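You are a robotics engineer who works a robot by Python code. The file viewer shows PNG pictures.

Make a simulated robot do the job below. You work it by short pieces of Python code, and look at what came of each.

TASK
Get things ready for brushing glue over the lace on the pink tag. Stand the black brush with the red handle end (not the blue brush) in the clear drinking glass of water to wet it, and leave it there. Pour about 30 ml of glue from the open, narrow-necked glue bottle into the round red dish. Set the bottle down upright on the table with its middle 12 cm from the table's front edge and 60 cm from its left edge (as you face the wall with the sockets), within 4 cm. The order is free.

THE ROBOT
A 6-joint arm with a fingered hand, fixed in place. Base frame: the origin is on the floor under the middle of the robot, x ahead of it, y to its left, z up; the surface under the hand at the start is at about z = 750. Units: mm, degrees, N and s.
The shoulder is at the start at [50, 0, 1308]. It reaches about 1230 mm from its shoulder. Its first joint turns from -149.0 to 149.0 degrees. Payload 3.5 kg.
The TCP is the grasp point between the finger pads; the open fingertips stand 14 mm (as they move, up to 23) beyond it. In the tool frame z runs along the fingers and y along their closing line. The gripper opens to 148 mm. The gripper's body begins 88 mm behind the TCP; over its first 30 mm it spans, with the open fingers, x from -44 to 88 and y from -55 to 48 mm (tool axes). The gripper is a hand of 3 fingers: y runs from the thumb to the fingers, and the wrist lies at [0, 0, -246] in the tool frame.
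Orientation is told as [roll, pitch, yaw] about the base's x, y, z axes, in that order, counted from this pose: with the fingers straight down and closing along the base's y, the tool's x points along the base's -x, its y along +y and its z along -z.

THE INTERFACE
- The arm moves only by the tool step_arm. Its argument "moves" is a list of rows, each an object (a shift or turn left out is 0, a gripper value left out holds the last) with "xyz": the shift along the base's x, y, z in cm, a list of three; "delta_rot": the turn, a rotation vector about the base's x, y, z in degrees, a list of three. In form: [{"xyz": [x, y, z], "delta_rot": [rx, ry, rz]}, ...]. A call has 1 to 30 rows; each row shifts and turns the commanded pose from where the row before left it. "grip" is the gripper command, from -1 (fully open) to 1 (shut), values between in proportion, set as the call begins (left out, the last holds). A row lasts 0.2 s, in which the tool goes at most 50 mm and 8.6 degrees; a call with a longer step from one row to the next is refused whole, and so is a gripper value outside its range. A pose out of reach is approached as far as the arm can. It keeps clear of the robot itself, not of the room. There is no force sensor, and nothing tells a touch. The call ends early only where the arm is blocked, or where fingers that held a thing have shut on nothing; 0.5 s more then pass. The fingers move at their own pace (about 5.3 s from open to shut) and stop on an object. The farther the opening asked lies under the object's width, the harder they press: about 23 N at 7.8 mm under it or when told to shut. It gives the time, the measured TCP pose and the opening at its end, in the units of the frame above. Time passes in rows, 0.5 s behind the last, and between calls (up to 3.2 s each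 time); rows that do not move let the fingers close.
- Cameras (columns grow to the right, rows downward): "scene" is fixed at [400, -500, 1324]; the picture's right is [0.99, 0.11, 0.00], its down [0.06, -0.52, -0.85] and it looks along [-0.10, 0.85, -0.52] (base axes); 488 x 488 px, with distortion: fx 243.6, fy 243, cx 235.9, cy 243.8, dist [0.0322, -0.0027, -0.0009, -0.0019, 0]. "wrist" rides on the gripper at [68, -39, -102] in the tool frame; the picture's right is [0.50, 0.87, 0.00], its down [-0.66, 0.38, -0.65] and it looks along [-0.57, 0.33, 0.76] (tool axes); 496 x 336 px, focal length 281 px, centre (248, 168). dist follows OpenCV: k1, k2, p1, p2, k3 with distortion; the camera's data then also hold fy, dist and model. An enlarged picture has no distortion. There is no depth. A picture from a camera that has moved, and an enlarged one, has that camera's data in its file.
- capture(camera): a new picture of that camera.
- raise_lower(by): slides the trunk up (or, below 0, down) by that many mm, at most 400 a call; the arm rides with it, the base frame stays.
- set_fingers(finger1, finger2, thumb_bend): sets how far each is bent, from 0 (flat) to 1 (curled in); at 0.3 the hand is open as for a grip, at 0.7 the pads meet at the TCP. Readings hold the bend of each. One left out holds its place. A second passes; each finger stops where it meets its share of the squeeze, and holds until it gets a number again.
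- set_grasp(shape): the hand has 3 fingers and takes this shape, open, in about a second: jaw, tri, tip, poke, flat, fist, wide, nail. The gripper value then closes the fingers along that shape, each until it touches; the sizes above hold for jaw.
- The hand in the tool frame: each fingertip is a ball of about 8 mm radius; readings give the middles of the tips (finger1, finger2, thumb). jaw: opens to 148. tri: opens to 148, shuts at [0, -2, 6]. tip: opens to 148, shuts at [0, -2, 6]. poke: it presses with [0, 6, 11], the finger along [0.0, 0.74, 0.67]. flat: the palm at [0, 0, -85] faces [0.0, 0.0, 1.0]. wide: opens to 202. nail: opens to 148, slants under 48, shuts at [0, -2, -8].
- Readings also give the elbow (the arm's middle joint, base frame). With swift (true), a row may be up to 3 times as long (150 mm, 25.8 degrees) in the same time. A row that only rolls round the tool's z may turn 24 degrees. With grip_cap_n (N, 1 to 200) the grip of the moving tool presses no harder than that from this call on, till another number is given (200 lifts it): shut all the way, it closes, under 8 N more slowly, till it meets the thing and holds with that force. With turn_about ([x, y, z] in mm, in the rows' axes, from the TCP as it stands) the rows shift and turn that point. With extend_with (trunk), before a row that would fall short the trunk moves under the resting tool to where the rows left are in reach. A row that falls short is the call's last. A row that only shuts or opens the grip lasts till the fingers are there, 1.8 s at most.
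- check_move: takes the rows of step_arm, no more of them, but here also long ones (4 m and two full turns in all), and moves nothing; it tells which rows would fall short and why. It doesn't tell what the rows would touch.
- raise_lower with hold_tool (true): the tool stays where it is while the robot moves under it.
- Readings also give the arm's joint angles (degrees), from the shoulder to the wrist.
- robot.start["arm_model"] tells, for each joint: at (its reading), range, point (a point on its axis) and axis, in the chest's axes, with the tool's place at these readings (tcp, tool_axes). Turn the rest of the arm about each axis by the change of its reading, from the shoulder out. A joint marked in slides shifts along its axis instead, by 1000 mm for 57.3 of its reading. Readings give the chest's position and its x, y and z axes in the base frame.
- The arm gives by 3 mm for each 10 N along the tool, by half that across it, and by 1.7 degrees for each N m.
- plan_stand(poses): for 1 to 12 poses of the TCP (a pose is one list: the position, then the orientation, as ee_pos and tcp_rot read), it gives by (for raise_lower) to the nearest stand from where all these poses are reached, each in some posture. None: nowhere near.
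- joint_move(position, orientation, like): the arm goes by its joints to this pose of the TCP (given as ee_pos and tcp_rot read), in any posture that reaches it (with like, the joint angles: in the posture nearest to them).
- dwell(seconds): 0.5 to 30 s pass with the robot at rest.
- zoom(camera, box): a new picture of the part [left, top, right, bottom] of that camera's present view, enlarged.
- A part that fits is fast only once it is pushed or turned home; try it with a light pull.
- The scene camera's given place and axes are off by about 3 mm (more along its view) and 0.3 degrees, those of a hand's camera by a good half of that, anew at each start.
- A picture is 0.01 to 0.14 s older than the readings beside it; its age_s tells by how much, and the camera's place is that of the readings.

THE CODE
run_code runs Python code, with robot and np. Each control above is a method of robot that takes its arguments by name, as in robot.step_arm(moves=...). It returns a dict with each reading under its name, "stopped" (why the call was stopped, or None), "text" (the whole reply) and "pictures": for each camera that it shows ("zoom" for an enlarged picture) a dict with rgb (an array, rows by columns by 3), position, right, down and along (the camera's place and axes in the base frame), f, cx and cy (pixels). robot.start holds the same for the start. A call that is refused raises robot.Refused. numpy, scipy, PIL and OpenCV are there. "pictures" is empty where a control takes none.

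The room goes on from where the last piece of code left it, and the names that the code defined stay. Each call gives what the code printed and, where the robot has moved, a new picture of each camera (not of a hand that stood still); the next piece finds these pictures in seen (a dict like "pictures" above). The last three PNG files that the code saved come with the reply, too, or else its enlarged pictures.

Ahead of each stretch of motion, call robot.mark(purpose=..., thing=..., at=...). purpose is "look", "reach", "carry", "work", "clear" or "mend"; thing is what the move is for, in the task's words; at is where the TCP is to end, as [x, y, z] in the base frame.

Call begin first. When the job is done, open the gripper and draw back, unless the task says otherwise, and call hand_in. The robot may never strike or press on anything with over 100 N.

Request:
begin()

```text
The code runs in /workdir/runs/start0.
time_s: 0.0
ee_pos: [277.3, 523.9, 1061.8]
tcp_rot: [0.0, 0.0, 0.1]
finger_gap: 147.8
shape: jaw
bend: [0.3, 0.3, 0.3]
fingertips: [[71.3, 41.3, 6.6], [-70.4, 40.5, 6.4], [0.6, -82.5, 5.5]]
joint angles: [-66.5, 0.0, 3.1, 4.4, 0.0, -90.0, -23.5]
elbow: [236.9, 430.2, 1307.6]
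trunk travel left (down, up): [-823.0, 147.0]
chest position: [1.0, 0.8, 1307.4]
chest axes: [[1.0, 0.0, 0.0], [0.0, 1.0, -0.0001], [0.0, 0.0001, 1.0]]
at 0 s; pictures: scene, wrist
```

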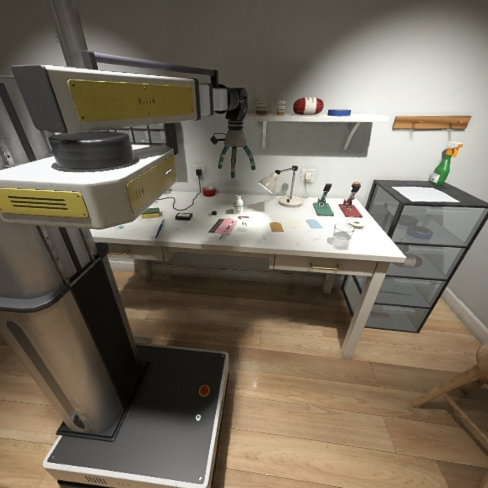

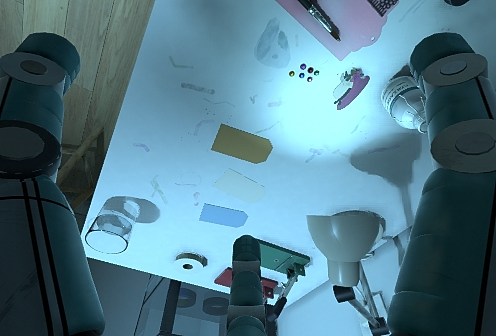

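```python
print(robot.start.keys())
print(robot.start['arm_model'])
for k,v in robot.start['pictures'].items():
    print(k,{a:b for a,b in v.items() if a!='rgb'})
Z={}
Z['a']=robot.zoom(camera='scene',box=[90,130,410,300])
Z['b']=robot.zoom(camera='scene',box=[190,170,271,251])
Z['c']=robot.zoom(camera='scene',box=[300,175,381,256])
for k in Z:
    v=Z[k]['pictures']['zoom'];print(v['rgb'].shape,{a:b for a,b in v.items() if a!='rgb'})
```

```text
dict_keys(['stopped', 'text', 'time_s', 'ee_pos', 'tcp_rot', 'finger_gap', 'shape', 'bend', 'fingertips', 'joint angles', 'elbow', 'trunk travel left (down, up)', 'chest position', 'chest axes', 'pictures', 'arm_model'])
{'at': [-66.53, 0.0, 3.09, 4.43, 0.0, -89.97, -23.47], 'range': [[-147.0, 147.0], [0.0, 0.0], [0.0, 16.0], [0.0, 16.0], [-164.0, 164.0], [-115.0, 115.0], [-172.0, 172.0]], 'point': [[50.0, -0.2, -109.9], [50.0, -0.2, 0.1], [198.9, 342.8, 0.1], [237.7, 432.0, 0.1], [237.7, 432.0, 0.1], [277.5, 523.7, 0.1], [277.5, 523.8, -64.9]], 'axis': [[0.0, 0.0001, -1.0], [0.0, 0.0, 0.0], [0.3983, 0.9173, 0.0001], [0.3983, 0.9173, 0.0001], [0.3983, 0.9173, 0.0001], [0.9173, -0.3983, -0.0001], [0.0002, 0.0006, -1.0]], 'slides': [False, False, True, True, False, False, False], 'tcp': [277.6, 523.9, -245.5], 'tool_axes': [[-1.0, 0.0, -0.0002], [0.0, 1.0, 0.0006], [0.0002, 0.0006, -1.0]]}
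scene {'position': array([ 400., -500., 1324.]), 'right': array([0.9935, 0.1138, 0.    ]), 'down': array([ 0.0593, -0.5177, -0.8535]), 'along': array([-0.0971,  0.848 , -0.5211]), 'f': 243.6, 'cx': 235.9, 'cy': 243.8, 'fy': 243.0, 'dist': array([ 0.0322, -0.0027, -0.0009, -0.0019,  0.    ]), 'model': 'radial', 'age_s': 0.04}
wrist {'position': array([ 209.5,  484.4, 1163.8]), 'right': array([-4.995e-01,  8.663e-01, -8.000e-04]), 'down': array([0.656 , 0.3789, 0.6527]), 'along': array([ 0.5658,  0.3255, -0.7576]), 'f': 281.3, 'cx': 248.0, 'cy': 168.0, 'age_s': 0.044}
(488, 488, 3) {'position': array([ 400., -500., 1324.]), 'right': array([0.9935, 0.1138, 0.    ]), 'down': array([ 0.0593, -0.5177, -0.8535]), 'along': array([-0.0971,  0.848 , -0.5211]), 'f': 376.4, 'cx': 222.0, 'cy': 287.9, 'age_s': 0.04}
(488, 488, 3) {'position': array([ 400., -500., 1324.]), 'right': array([0.9935, 0.1138, 0.    ]), 'down': array([ 0.0593, -0.5177, -0.8535]), 'along': array([-0.0971,  0.848 , -0.5211]), 'f': 1468.2, 'cx': 276.2, 'cy': 444.3, 'age_s': 0.04}
(488, 488, 3) {'position': array([ 400., -500., 1324.]), 'right': array([0.9935, 0.1138, 0.    ]), 'down': array([ 0.0593, -0.5177, -0.8535]), 'along': array([-0.0971,  0.848 , -0.5211]), 'f': 1469.6, 'cx': -383.5, 'cy': 413.9, 'age_s': 0.04}
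at 0 s; pictures: 002_zoom.png, 003_zoom.png, 004_zoom.png
```

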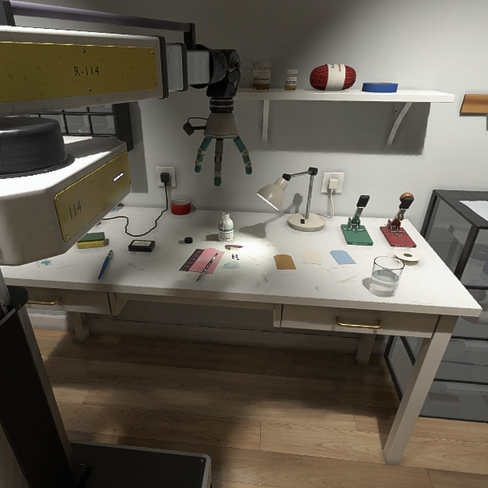

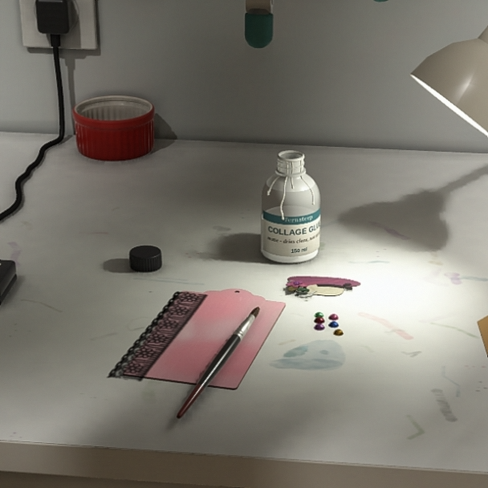

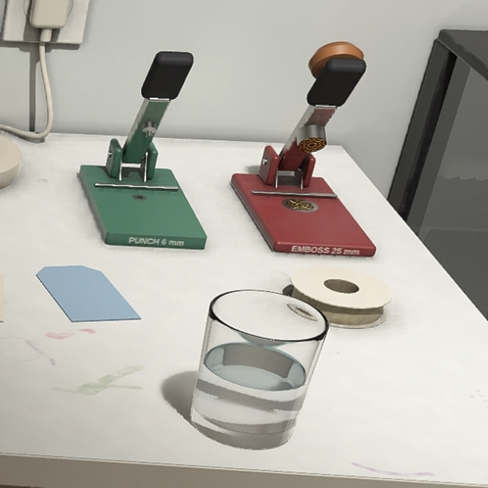

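```python
from PIL import Image, ImageDraw
import cv2
from scipy.spatial.transform import Rotation as Rot
def ray(c,u,v):
    if 'dist' in c:
        K=np.array([[c['f'],0,c['cx']],[0,c.get('fy',c['f']),c['cy']],[0,0,1]])
        x,y=cv2.undistortPoints(np.array([[[u,v]]],float),K,np.array(c['dist']))[0,0]
    else:
        x,y=(u-c['cx'])/c['f'],(v-c['cy'])/c['f']
    d=np.array(c['along'])+x*np.array(c['right'])+y*np.array(c['down'])
    return np.array(c['position']),d/np.linalg.norm(d)
def onz(c,u,v,z=750):
    p,d=ray(c,u,v);return p+d*(z-p[2])/d[2]
def proj(c,P):
    q=np.asarray(P,float)-c['position']
    x,y,z=q@c['right'],q@c['down'],q@c['along']
    x,y=x/z,y/z
    if 'dist' in c:
        k1,k2,p1,p2,k3=c['dist'];r2=x*x+y*y;s=1+k1*r2+k2*r2*r2+k3*r2**3
        x,y=x*s+2*p1*x*y+p2*(r2+2*x*x),y*s+p1*(r2+2*y*y)+2*p2*x*y
    return np.stack([c['f']*x+c['cx'],c.get('fy',c['f'])*y+c['cy']],-1)
def tri(obs):
    A=np.zeros((3,3));b=np.zeros(3);R=[]
    for c,u,v in obs:
        p,d=ray(c,u,v);M=np.eye(3)-np.outer(d,d);A+=M;b+=M@p;R.append((p,M))
    X=np.linalg.solve(A,b)
    return X,[round(float(np.linalg.norm(M@(X-p))),1) for p,M in R]
def zoom(cam,box):
    return robot.zoom(camera=cam,box=[int(x) for x in box])['pictures']['zoom']
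def save(c,name,s=2,gamma=1.0,grid=True,pts=None):
    a=(255*(c['rgb']/255.)**gamma).astype(np.uint8)
    im=Image.fromarray(a).resize((a.shape[1]*s,a.shape[0]*s),Image.BICUBIC)
    d=ImageDraw.Draw(im)
    if grid:
        for x in range(0,a.shape[1],50):
            d.line([( (x+.5)*s,0),((x+.5)*s,8)],fill='yellow');d.text(((x+.5)*s+2,8),str(x),fill='yellow')
        for y in range(0,a.shape[0],50):
            d.line([(0,(y+.5)*s),(8,(y+.5)*s)],fill='yellow');d.text((10,(y+.5)*s-4),str(y),fill='yellow')
    if pts is not None:
        for u,v in proj(c,np.array(pts)):
            d.ellipse([(u+.5)*s-1,(v+.5)*s-1,(u+.5)*s+1,(v+.5)*s+1],fill='lime')
    im.save(name)
np.set_printoptions(precision=1,suppress=True)
S0=robot.start['pictures']['scene'];W0=robot.start['pictures']['wrist']
zb=Z['b']['pictures']['zoom'];zc=Z['c']['pictures']['zoom'];za=Z['a']['pictures']['zoom']
zl=zoom('scene',[60,160,180,280]);save(zl,'l.png')
save(zb,'b.png');save(W0,'w.png')
for m in ([{'xyz':[0,0,-25]}],[{'xyz':[0,0,10]}],[{'xyz':[0,30,0]}],[{'delta_rot':[90,0,0]}]):
    print(robot.check_move(moves=m)['text'])
```

```text
would fall short: row 1 (row 1: the arm can't take that pose from this posture; short by 249.0 mm and 0.0 degrees; the last pose is in reach with the trunk moved by -250.0 mm; with extend_with the robot looks for a place from which the rows are in reach)
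fingertips at the last pose, as now bent (base frame): [[207.0, 565.0, 806.0], [349.0, 565.0, 806.0], [278.0, 442.0, 806.0]]
would fall short: row 1 (row 1: the arm can't take that pose from this posture; short by 101.0 mm and 0.0 degrees; the last pose is in reach with the trunk moved by 100.0 mm; with extend_with the robot looks for a place from which the rows are in reach)
fingertips at the last pose, as now bent (base frame): [[207.0, 565.0, 1156.0], [349.0, 565.0, 1156.0], [278.0, 442.0, 1156.0]]
every row is in reach
fingertips at the last pose, as now bent (base frame): [[207.0, 865.0, 1056.0], [349.0, 865.0, 1056.0], [278.0, 742.0, 1056.0]]
would fall short: row 1 (row 1: the arm can't take that pose from this posture; short by 2.0 mm and 82.0 degrees; no clear posture reaches the last pose from here; with extend_with the robot looks for a place from which the rows are in reach)
fingertips at the last pose, as now bent (base frame): [[207.0, 530.0, 1103.0], [349.0, 530.0, 1103.0], [278.0, 530.0, 980.0]]
at 0 s; pictures: scene, wrist, l.png, b.png, w.png
```

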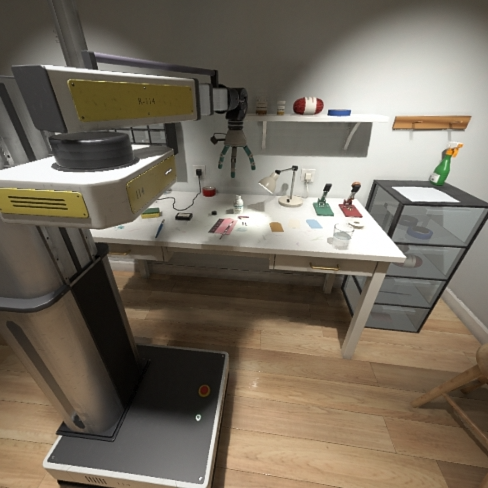

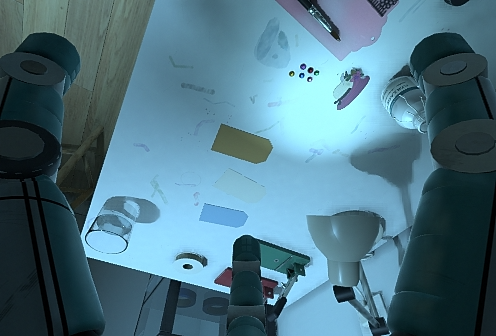

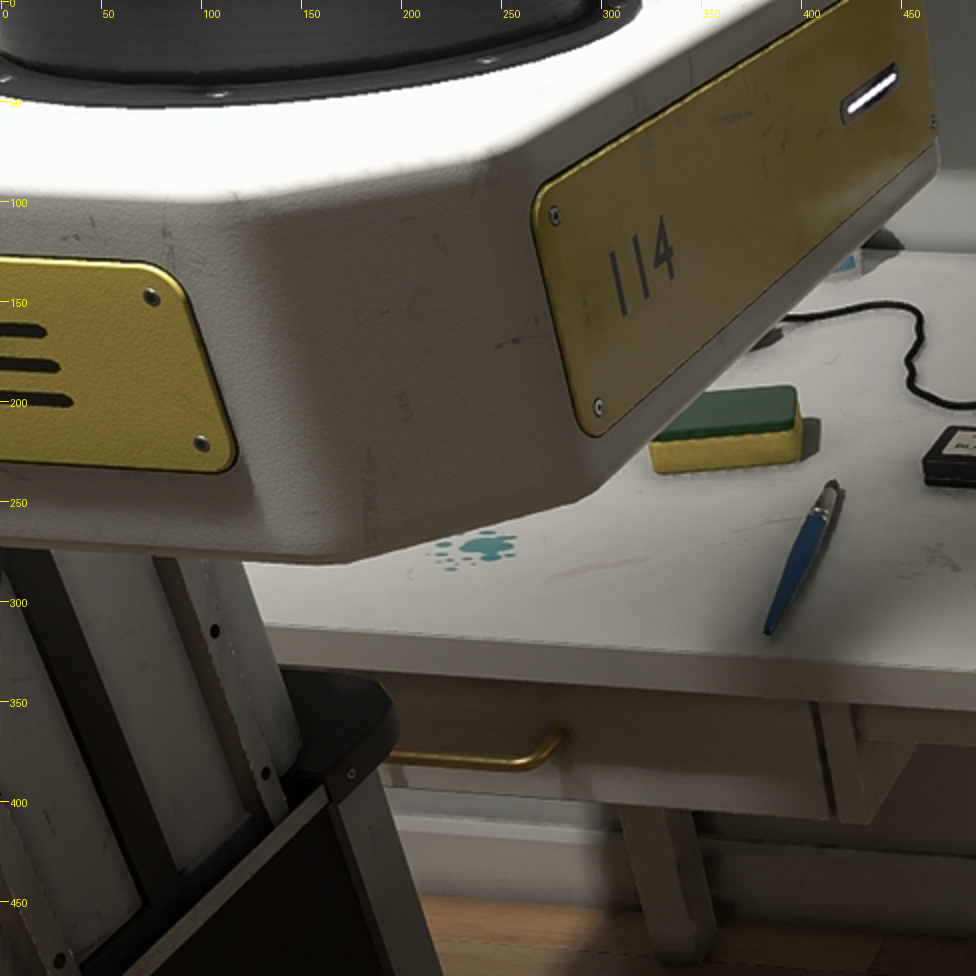

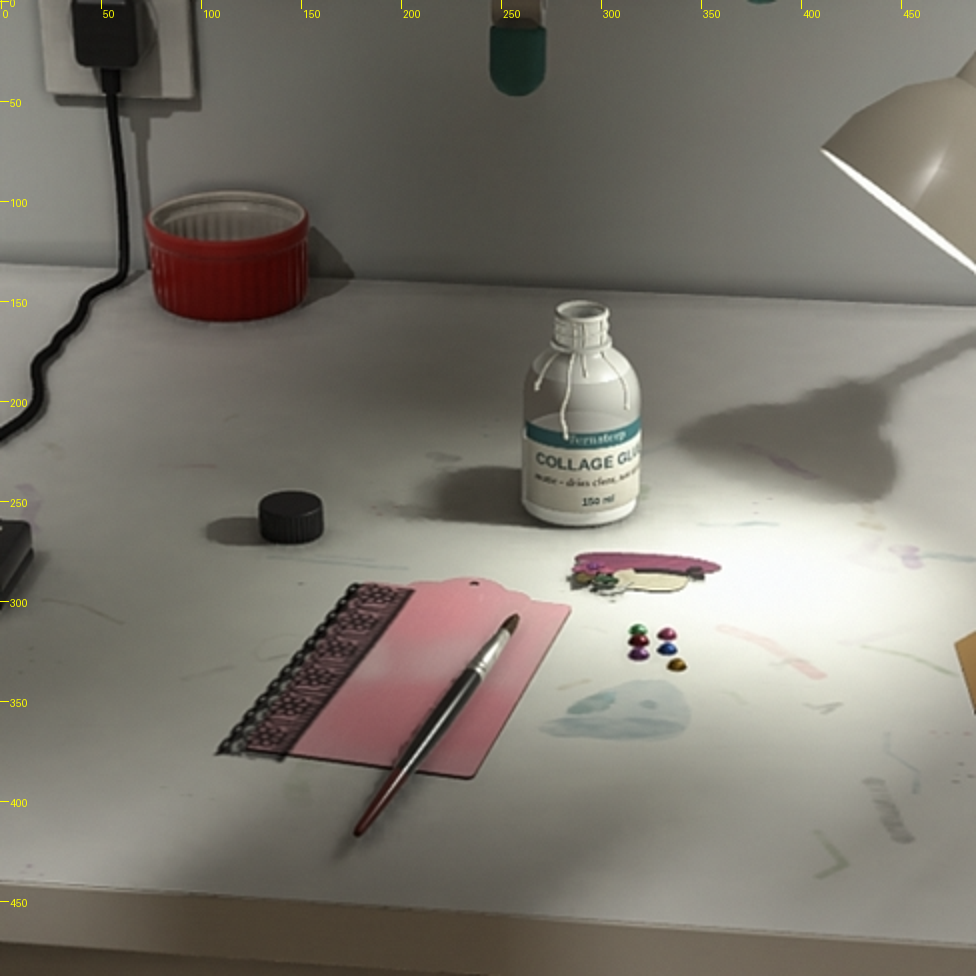

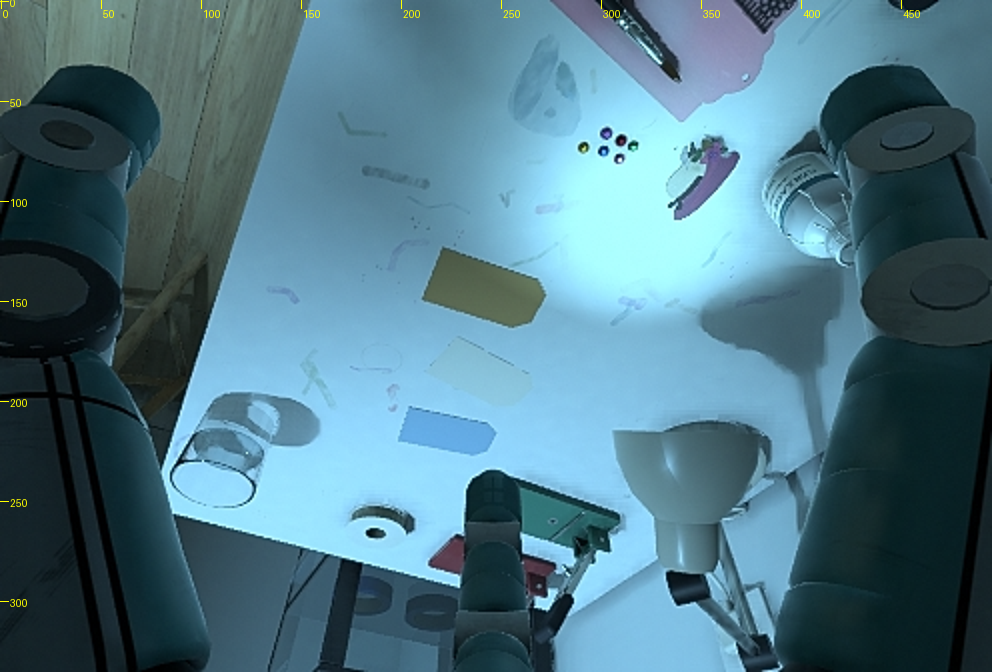

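```python
h=lambda u,v:(u/2-.25,v/2-.25)
print('gold bead',tri([(zb,*h(677,665)),(W0,*h(583,147))]))
print('green bead',tri([(zb,*h(638,630)),(W0,*h(633,146))]))
print('tag hole',tri([(zb,*h(474,583)),(W0,*h(746,76))]))
print('tag corner',tri([(zb,*h(571,605)),(W0,*h(682,122))]))
print('brush tip',tri([(zb,*h(517,614)),(W0,*h(681,81))]))
print('brush end',onz(zb,*h(357,834),754), 'tip',onz(zb,*h(517,614),755))
print('front edge',onz(zb,*h(0,881)),onz(zb,*h(975,945)),onz(zl,*h(270,623)),onz(zl,*h(975,667)),onz(zc,0,456),onz(zc,487,485),onz(W0,*h(307,0)),onz(W0,*h(170,440)))
print('back edge',onz(zb,*h(0,264)),onz(zb,*h(975,305)),onz(zc,342,146))
print('right edge',onz(zc,487,328),onz(za,481,309),onz(W0,*h(180,515)),onz(W0,*h(440,580)))
print('bottle front',onz(zb,*h(580,527)),'dish front',onz(zb,*h(228,321)),'glass front',onz(zc,243,449))
print('cap',onz(zb,*h(291,535)))
save(zc,'c.png')
zt=zoom('scene',[90,200,410,400]);save(zt,'t.png',gamma=.6)
zk=zoom('scene',[220,185,260,225]);save(zk,'k.png',gamma=1)
```

```text
gold bead (array([324.1, 625.2, 748.7]), [0.8, 0.8])
green bead (array([304.5, 657.5, 748.5]), [0.6, 0.6])
tag hole (array([226.4, 693.1, 750.2]), [1.1, 1.1])
tag corner (array([272.5, 676.7, 749.6]), [0.9, 0.9])
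brush tip (array([250.9, 654.5, 754.7]), [1.0, 1.0])
brush end [214.4 459.4 754. ] tip [251.9 654.6 755. ]
front edge [ 85.4 416.2 750. ] [450.  412.8 750. ] [-378.2  422.1  750. ] [ 44.5 420.4 750. ] [572.4 407.9 750. ] [904.5 408.7 750. ] [332.7 414.8 750. ] [843.7 414.5 750. ]
back edge [-101.9 1084.3  750. ] [ 455.4 1080.5  750. ] [1000.8 1068.1  750. ]
right edge [994.4 652.  750. ] [995.1 405.3 750. ] [1003.1  453.1  750. ] [993.4 835.  750. ]
bottle front [268.5 760.1 750. ] dish front [  47.7 1008.6  750. ] glass front [747.5 437.2 750. ]
cap [135.3 735.7 750. ]
at 0 s; pictures: c.png, t.png, k.png
```

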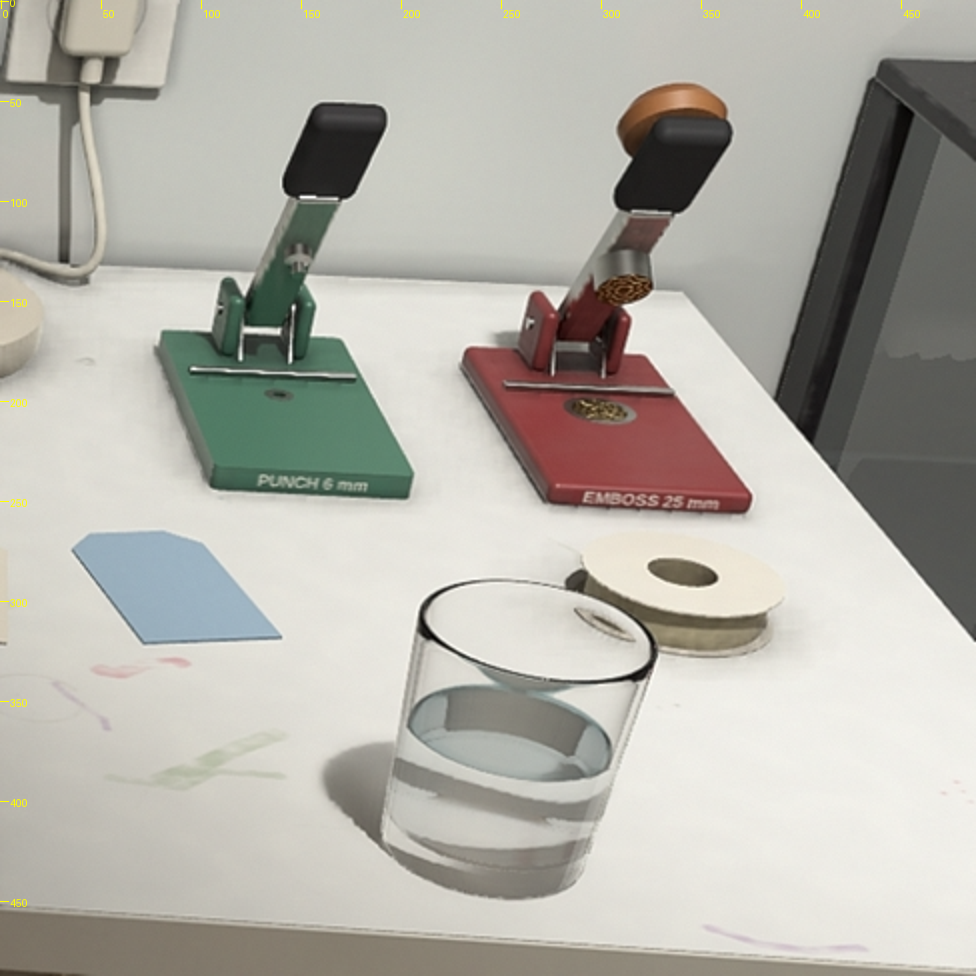

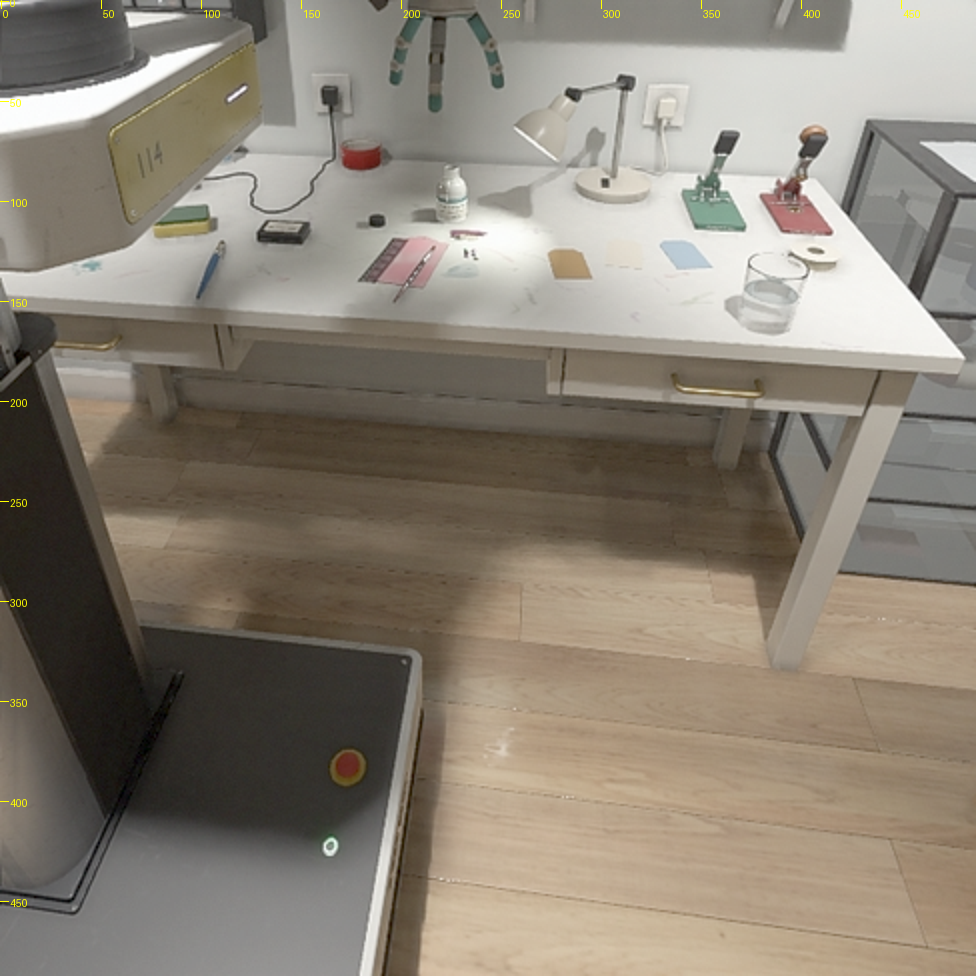

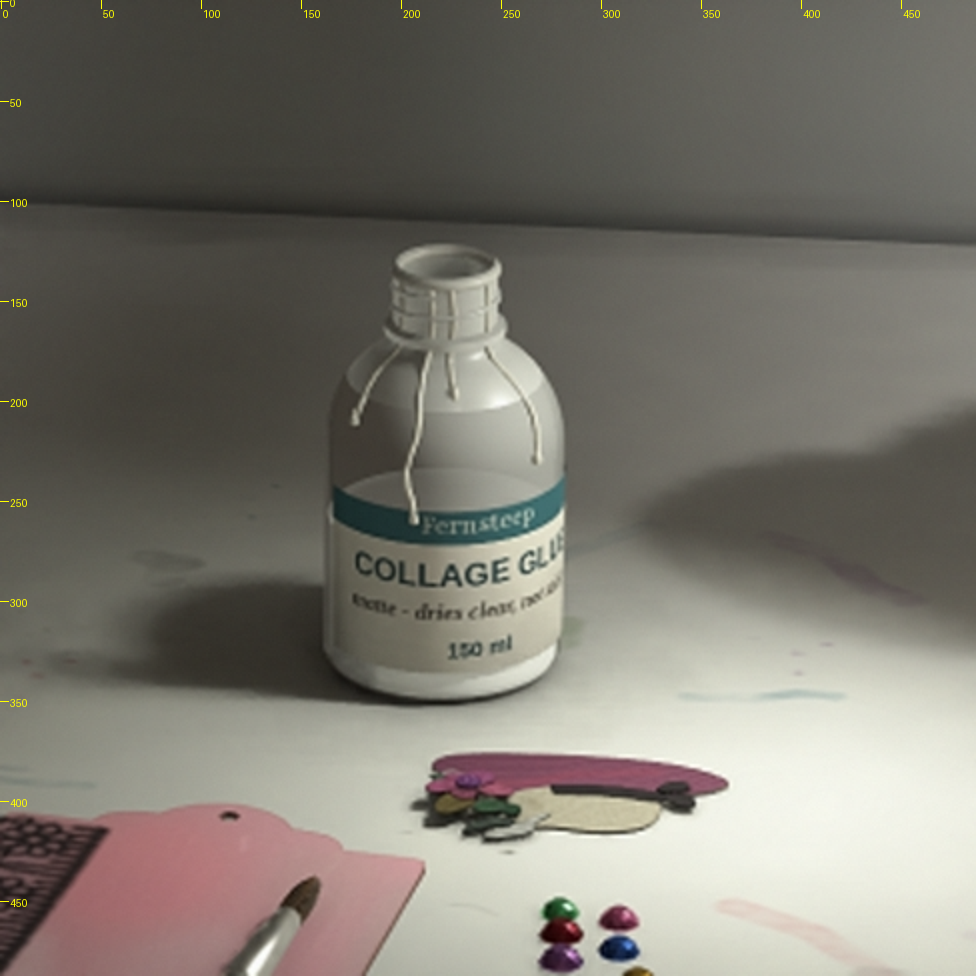

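```python
print('BL leg',onz(zt,*h(152,420),0),onz(zt,*h(170,422),0),onz(zt,*h(178,415),0))
print('BR leg',onz(zt,*h(713,467),0),onz(zt,*h(735,470),0))
print('FR leg',onz(zt,*h(772,669),0),onz(zt,*h(798,671),0))
def ony(c,u,v,y):
    p,d=ray(c,u,v);return p+d*(y-p[1])/d[1]
print('drawer inner edges',ony(zt,*h(219,345),445),ony(zt,*h(564,372),445),'outer',ony(zt,*h(871,392),445))
print('corner',onz(zt,*h(964,357)))
zh=zoom('scene',[190,85,290,185]);save(zh,'h.png',gamma=.6)
zd=zoom('scene',[185,160,230,205]);save(zd,'d.png',gamma=.7)
zr=zoom('scene',[205,208,245,248]);save(zr,'r.png',gamma=.8)
```

```text
BL leg [-584.7 1019.5    0. ] [-531.8 1017.     0. ] [-522.5 1048.6    0. ]
BR leg [ 914.8 1003.     0. ] [968. 998.   0.]
FR leg [921.6 442.4   0. ] [969.7 443.7   0. ]
drawer inner edges [-66.7 445.  665.6] [474.1 445.  657.4] outer [917.7 445.  657.8]
corner [998.6 409.8 750. ]
at 0 s; pictures: h.png, d.png, r.png
```

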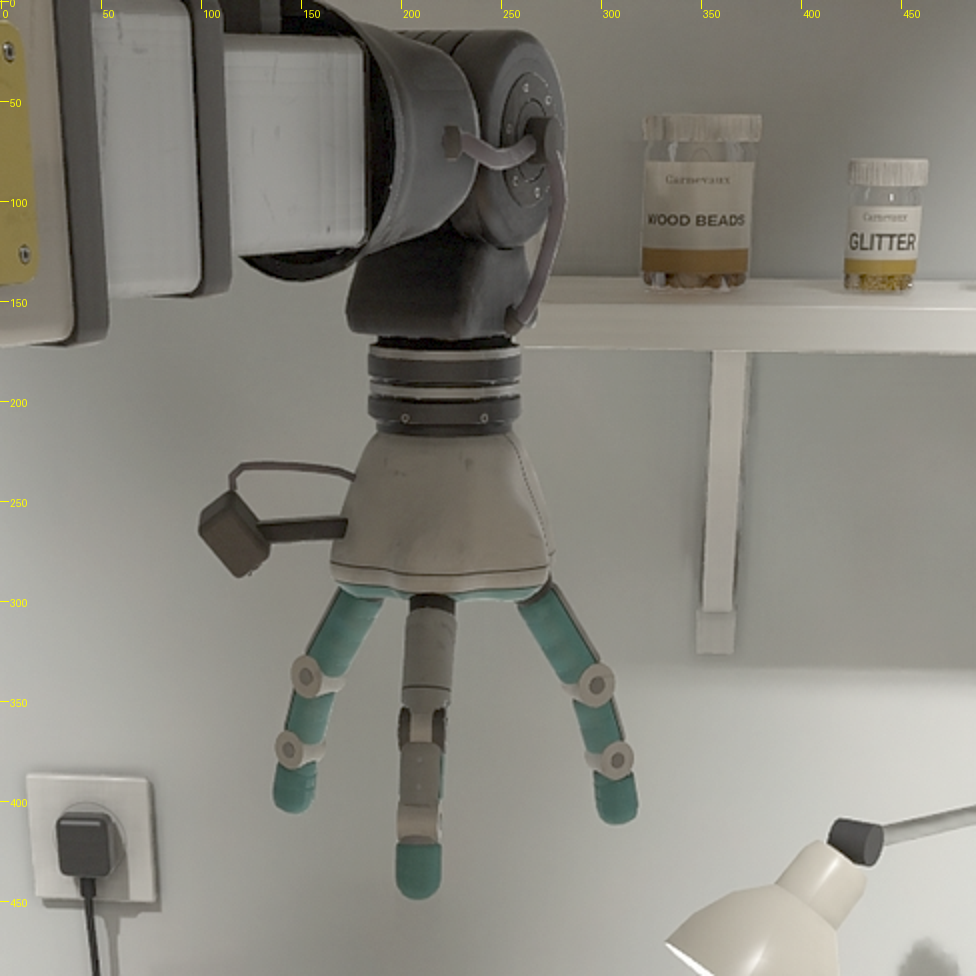

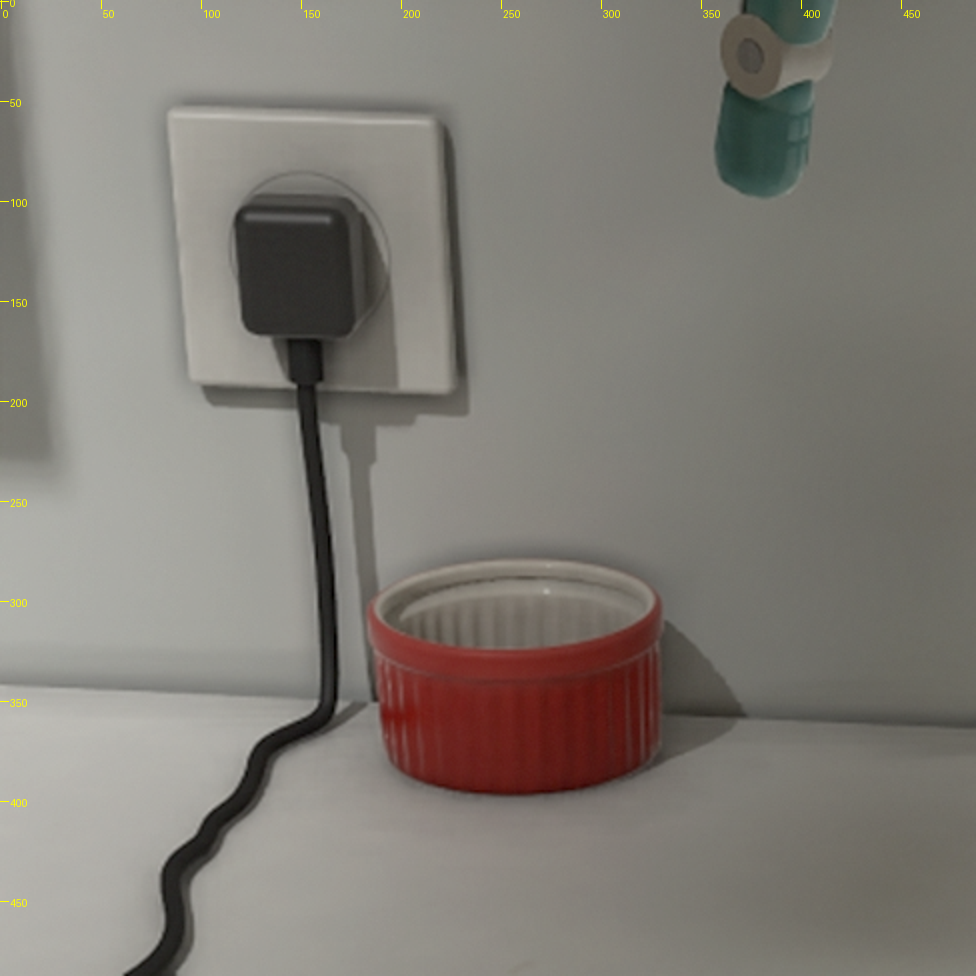

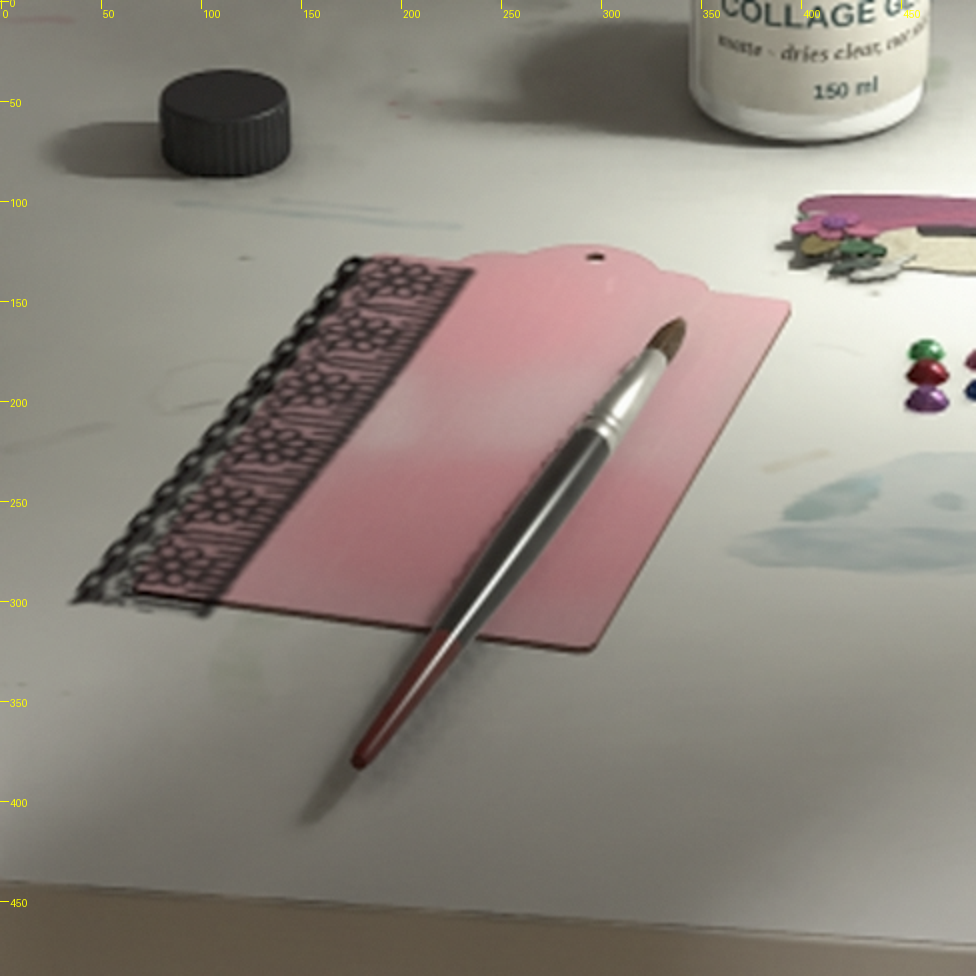

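```python
w1=zoom('wrist',[290,0,380,61]);save(w1,'w1.png')
w2=zoom('wrist',[60,185,178,265]);save(w2,'w2.png')
w3=zoom('wrist',[340,55,465,140]);save(w3,'w3.png')
print(w1['rgb'].shape)
```

```text
(336, 496, 3)
at 0 s; pictures: w1.png, w2.png, w3.png
```

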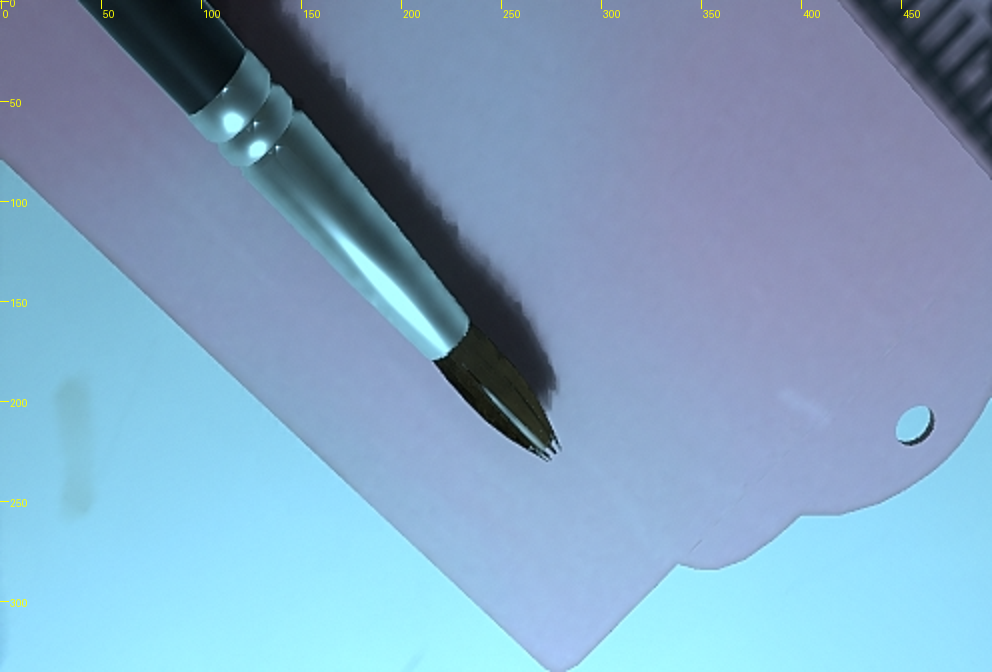

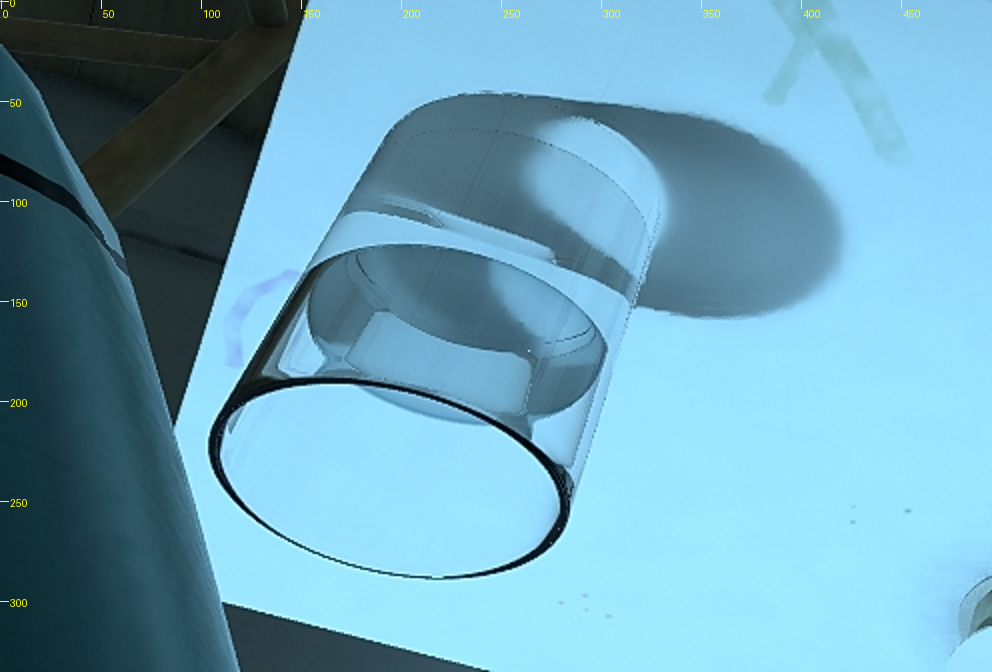

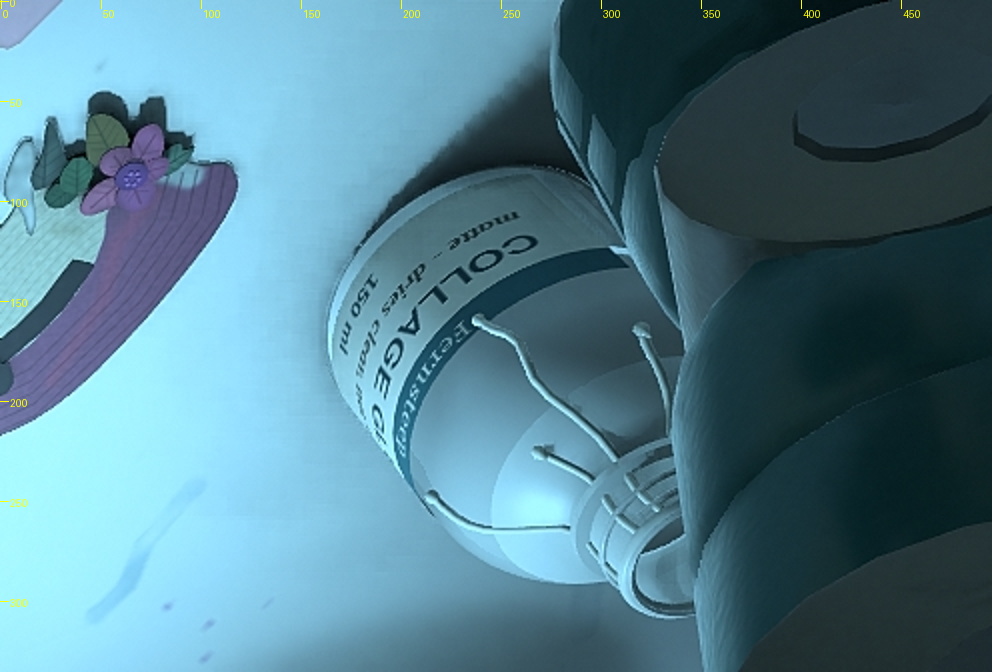

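```python
from scipy.optimize import least_squares
def fitcirc(obs,x0,z=None):
    def f(x):
        zz=x[2] if z is None else z
        return [np.hypot(*(onz(c,*h(u,v),zz)[:2]-x[:2]))-x[3] for c,P in obs for u,v in P]+([] if z is None else [x[2]-z])
    r=least_squares(f,x0);return r.x,np.abs(r.fun).max().round(1)
g1=[(417,622),(440,591),(500,579),(570,589),(630,617),(659,655),(640,678),(570,685),(500,674),(440,649)]
g2=[(208,445),(240,396),(330,378),(440,392),(530,438),(571,505),(540,555),(440,579),(330,561),(245,512)]
print('glass rim',fitcirc([(zc,g1),(w2,g2)],[757,472,845,40]))
print('glass base',fitcirc([(w2,[(385,135),(420,105),(490,92),(560,103),(620,132),(660,185)])],[757,472,750,35],750))
b1=[(393,266),(410,249),(447,243),(485,251),(501,268),(485,282),(447,287),(410,281)]
b2=[(680,509),(645,525),(623,560),(628,595),(660,616),(690,618)]
print('bottle rim',fitcirc([(zk,b1),(w3,b2)],[266,787,850,12]))
print('drip end',tri([(zk,*h(414,521)),(w3,*h(477,319))]),tri([(zk,*h(537,459)),(w3,*h(431,497))]),tri([(zk,*h(355,421)),(w3,*h(642,330))]))
print('brush tip',tri([(zr,*h(681,320)),(w1,*h(555,455))]),'ferr',tri([(zr,*h(655,358)),(w1,*h(450,338))]),tri([(zr,*h(594,442)),(w1,*h(216,80))]))
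print('hole',tri([(zr,*h(596,258)),(w1,*h(915,425))]))
for z in (755,760,765): print(z,onz(zr,*h(358,764),z),onz(zr,*h(445,638),z))
d1=[(368,612),(400,578),(460,563),(520,559),(590,565),(645,585),(662,608),(630,636),(560,650),(490,652),(420,642)]
for z in (790,795,800):print('dish rim',fitcirc([(zd,d1)],[42,1045,795,40],z))
print('dish base',fitcirc([(zd,[(385,762),(420,782),(470,792),(530,794),(590,787),(640,770),(658,752)])],[42,1045,750,40],750))
print('lamp',tri([(zt,*h(572,95)),(W0,*h(688,587))]),tri([(zt,*h(626,82)),(W0,*h(757,650))]),onz(zt,*h(612,190)))
print('blue brush',onz(zl,*h(768,634),755),onz(zl,*h(835,480),755),'ink',onz(zt,*h(258,241)),onz(zt,*h(303,244)),onz(zt,*h(310,230)))
print('thumb',proj(zh,[276.7,441.4,1056.3])*2+.5,proj(zh,[206,565.2,1055.2])*2+.5,proj(zh,[347.7,564.4,1055.4])*2+.5)
print('shelf left',ony(S0,243,117,900),ony(S0,264,148,1085), 'plug',ony(zd,*h(295,270),1055),ony(zd,*h(455,392),1085),onz(zd,*h(325,715),753))
```

```text
glass rim (array([757.7, 477.5, 838.7,  40.8]), np.float64(4.4))
glass base (array([755.3, 479.1, 750. ,  35.8]), np.float64(0.7))
bottle rim (array([264.7, 791.5, 844.6,  12.8]), np.float64(1.8))
drip end (array([260.6, 762.8, 793.4]), [0.7, 0.7]) (array([287.7, 775.6, 804.6]), [0.6, 0.6]) (array([245.5, 774.8, 812.3]), [0.9, 0.9])
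brush tip (array([251.4, 655.6, 753.9]), [0.5, 0.5]) ferr (array([247.9, 634.9, 754.6]), [1.0, 1.0]) (array([240.2, 592.4, 755.7]), [1.3, 1.3])
hole (array([226.8, 694.8, 748.9]), [0.9, 0.9])
755 [214.8 457.1 755. ] [223.5 507.5 755. ]
760 [216.5 448.7 760. ] [225.1 498.7 760. ]
765 [218.1 440.3 765. ] [226.6 489.8 765. ]
dish rim (array([  37.6, 1065. ,  790. ,   45.1]), np.float64(2.6))
dish rim (array([  41. , 1050.4,  795. ,   44.6]), np.float64(2.6))
dish rim (array([  44.4, 1035.7,  800. ,   44.2]), np.float64(2.6))
dish base (array([  40.7, 1051. ,  750. ,   43.6]), np.float64(0.6))
lamp (array([468. , 781.3, 986.2]), [1.7, 1.7]) (array([575.8, 974.9, 959.1]), [1.5, 1.5]) [573.  959.1 750. ]
blue brush [-81.  434.5 755. ] [-116.4  634.2  755. ] ink [-60.  648.8 750. ] [ 21.5 646.1 750. ] [ 18.3 703.6 750. ]
thumb [408.7 875.6] [286.6 795.1] [604.8 804.4]
shelf left [ 276.7  900.  1223.9] [ 391. 1085. 1046.] plug [ -21.2 1055.   894.1] [  18.1 1085.   849.9] [ -24.8 1062.3  753. ]
at 0 s; pictures: none, as the robot has not moved
```

```python
RD=np.diag([-1.,1,-1])
def Rof(rpy): return Rot.from_euler('xyz',rpy,degrees=True).as_matrix()@RD
def rpyof(R): return Rot.from_matrix(R@RD.T).as_euler('xyz',degrees=True)
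def rv(axis,deg): a=np.array(axis,float);return Rot.from_rotvec(a/np.linalg.norm(a)*np.radians(deg)).as_matrix()
R0=np.array([[0,0,1.],[1,0,0],[0,1,0]])
LW=245.5
def ik(P,R,prev):
    W=P-LW*R[:,2];A=np.degrees(np.arctan2(W[1]-.6,W[0]-51));ext=np.hypot(W[1]-.6,W[0]-51)
    M=rv([0,0,1],-A)@R;z=M[:,2];best=None
    for s in(-1,1):
        j6=s*np.degrees(np.arccos(np.clip(z[0],-1,1)))
        j5=np.degrees(np.arctan2(-z[1]*s,z[2]*s))
        N=(rv([1,0,0],j5)@rv([0,-1,0],j6)@R0).T@M
        j7=np.degrees(np.arctan2(N[1,0],N[0,0]))
        q=np.array([j5,j6,j7]);q=q+360*np.round((np.array(prev)-q)/360)
        c=np.abs(q-prev).sum()
        if best is None or c<best[0]:best=(c,q)
    return A,ext,best[1],W
st=dict(robot.start)
def upd(r,show=True):
    global st
    st=r
    if show: print({k:r.get(k) for k in ('stopped','time_s','ee_pos','tcp_rot','finger_gap','bend','fingertips','joint angles','chest position')})
    return r
def cur(): return np.array(st['ee_pos'],float),Rof(st['tcp_rot'])
def rows(poses,start=None):
    P,R=start or cur();out=[]
    for P2,R2 in poses:
        out.append({'xyz':[float(v) for v in (P2-P)/10],'delta_rot':[float(v) for v in Rot.from_matrix(R2@R.T).as_rotvec(degrees=True)]});P,R=P2,R2
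    return out
def ease(n):
    v=np.minimum(np.minimum(np.arange(n)+.6,n-np.arange(n)-.4)/2.5,1);return np.cumsum(v)/v.sum()
def path(xy,R2,n,start=None):
    P,R=start or cur();wz=P[2]-LW*R[2,2];w=Rot.from_matrix(R2@R.T).as_rotvec();out=[]
    for s in ease(n):
        Rs=Rot.from_rotvec(w*s).as_matrix()@R;p=P[:2]+(np.array(xy)-P[:2])*s
        out.append((np.array([p[0],p[1],wz+LW*Rs[2,2]]),Rs))
    return out
def showik(poses,prev=None):
    prev=np.array(st['joint angles'][4:]) if prev is None else prev
    for P,R in poses:
        A,e,prev,W=ik(P,R,prev);print(P,'A',round(A,1),'ext',round(e),prev,'W',W)
    return prev
print(ik(*cur(),np.array([0,-90,-23.])))
Rb=Rof([0,0,79.3])
ps=path([217,497],Rb,13)
print(robot.check_move(moves=rows(ps))['text'])
robot.mark(purpose='reach',thing='black brush with the red handle end',at=[217,497,756])
upd(robot.set_grasp(shape='nail'))
upd(robot.step_arm(moves=rows(ps),grip=0.55))
upd(robot.raise_lower(by=-255))
```

```text
(np.float64(66.6140310504901), np.float64(570.1355803666352), array([  0. , -90. , -23.5]), array([ 277.3,  523.9, 1307.3]))
every row is in reach
fingertips at the last pose, as now bent (base frame): [[164.0, 435.0, 1056.0], [190.0, 575.0, 1056.0], [298.0, 482.0, 1056.0]]
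{'stopped': None, 'time_s': 0.9, 'ee_pos': [277.3, 523.9, 1061.8], 'tcp_rot': [0.0, 0.0, 0.1], 'finger_gap': 147.8, 'bend': [0.3, 0.3, 0.3], 'fingertips': [[71.3, 41.3, 6.6], [-70.4, 40.5, 6.4], [0.6, -82.5, 5.5]], 'joint angles': [-66.5, 0.0, 3.1, 4.4, 0.0, -90.0, -23.5], 'chest position': [1.0, 0.8, 1307.4]}
{'stopped': None, 'time_s': 3.9, 'ee_pos': [218.1, 497.0, 1063.3], 'tcp_rot': [-0.2, -0.1, 79.2], 'finger_gap': 34.1, 'bend': [0.66, 0.66, 0.53], 'fingertips': [[21.0, 11.6, -8.7], [-20.6, 11.9, -9.4], [-0.8, -24.7, -9.3]], 'joint angles': [-71.5, 0.0, 1.8, 3.0, -0.2, -89.8, -97.7], 'chest position': [1.0, 0.8, 1307.4]}
{'stopped': None, 'time_s': 7.1, 'ee_pos': [218.1, 498.4, 807.6], 'tcp_rot': [-0.2, -0.2, 79.2], 'finger_gap': 34.0, 'bend': [0.66, 0.66, 0.54], 'fingertips': [[20.5, 12.1, -7.7], [-20.6, 11.8, -7.7], [-0.6, -23.0, -9.7]], 'joint angles': [-71.4, 0.0, 1.8, 3.1, -0.2, -89.8, -97.6], 'chest position': [0.2, 0.0, 1052.5]}
at 7 s; pictures: scene, wrist
```

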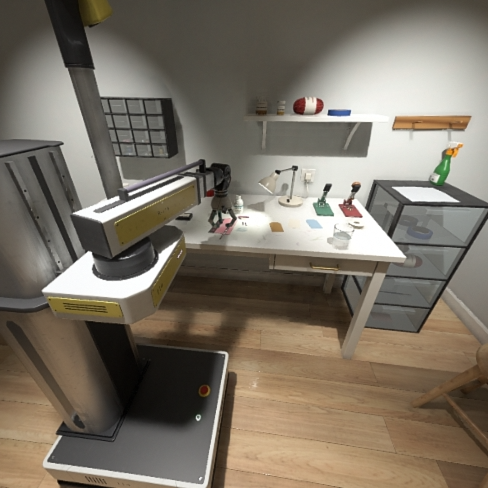

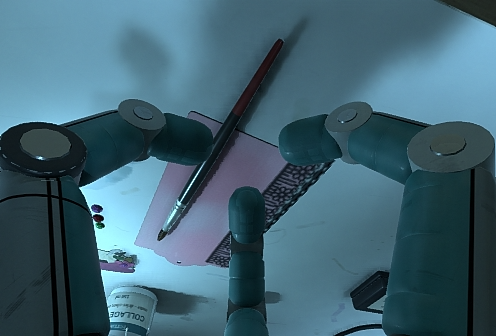

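```python
W1=seen['wrist'];S1=seen['scene']
w4=zoom('wrist',[140,25,362,175]);save(w4,'w4.png',gamma=.7)
w5=zoom('wrist',[70,150,292,300]);save(w5,'w5.png',gamma=.7)
z5=zoom('scene',[90,160,190,260]);save(z5,'z5.png',gamma=.7)
print({a:b for a,b in w4.items() if a!='rgb'})
```

```text
{'position': array([243.4, 424.3, 908.9]), 'right': array([-0.9, -0.3, -0. ]), 'down': array([-0.2,  0.7,  0.7]), 'along': array([-0.2,  0.6, -0.8]), 'f': 628.4, 'cx': 241.3, 'cy': 319.9, 'age_s': 0.026}
at 7 s; pictures: w4.png, w5.png, z5.png
```

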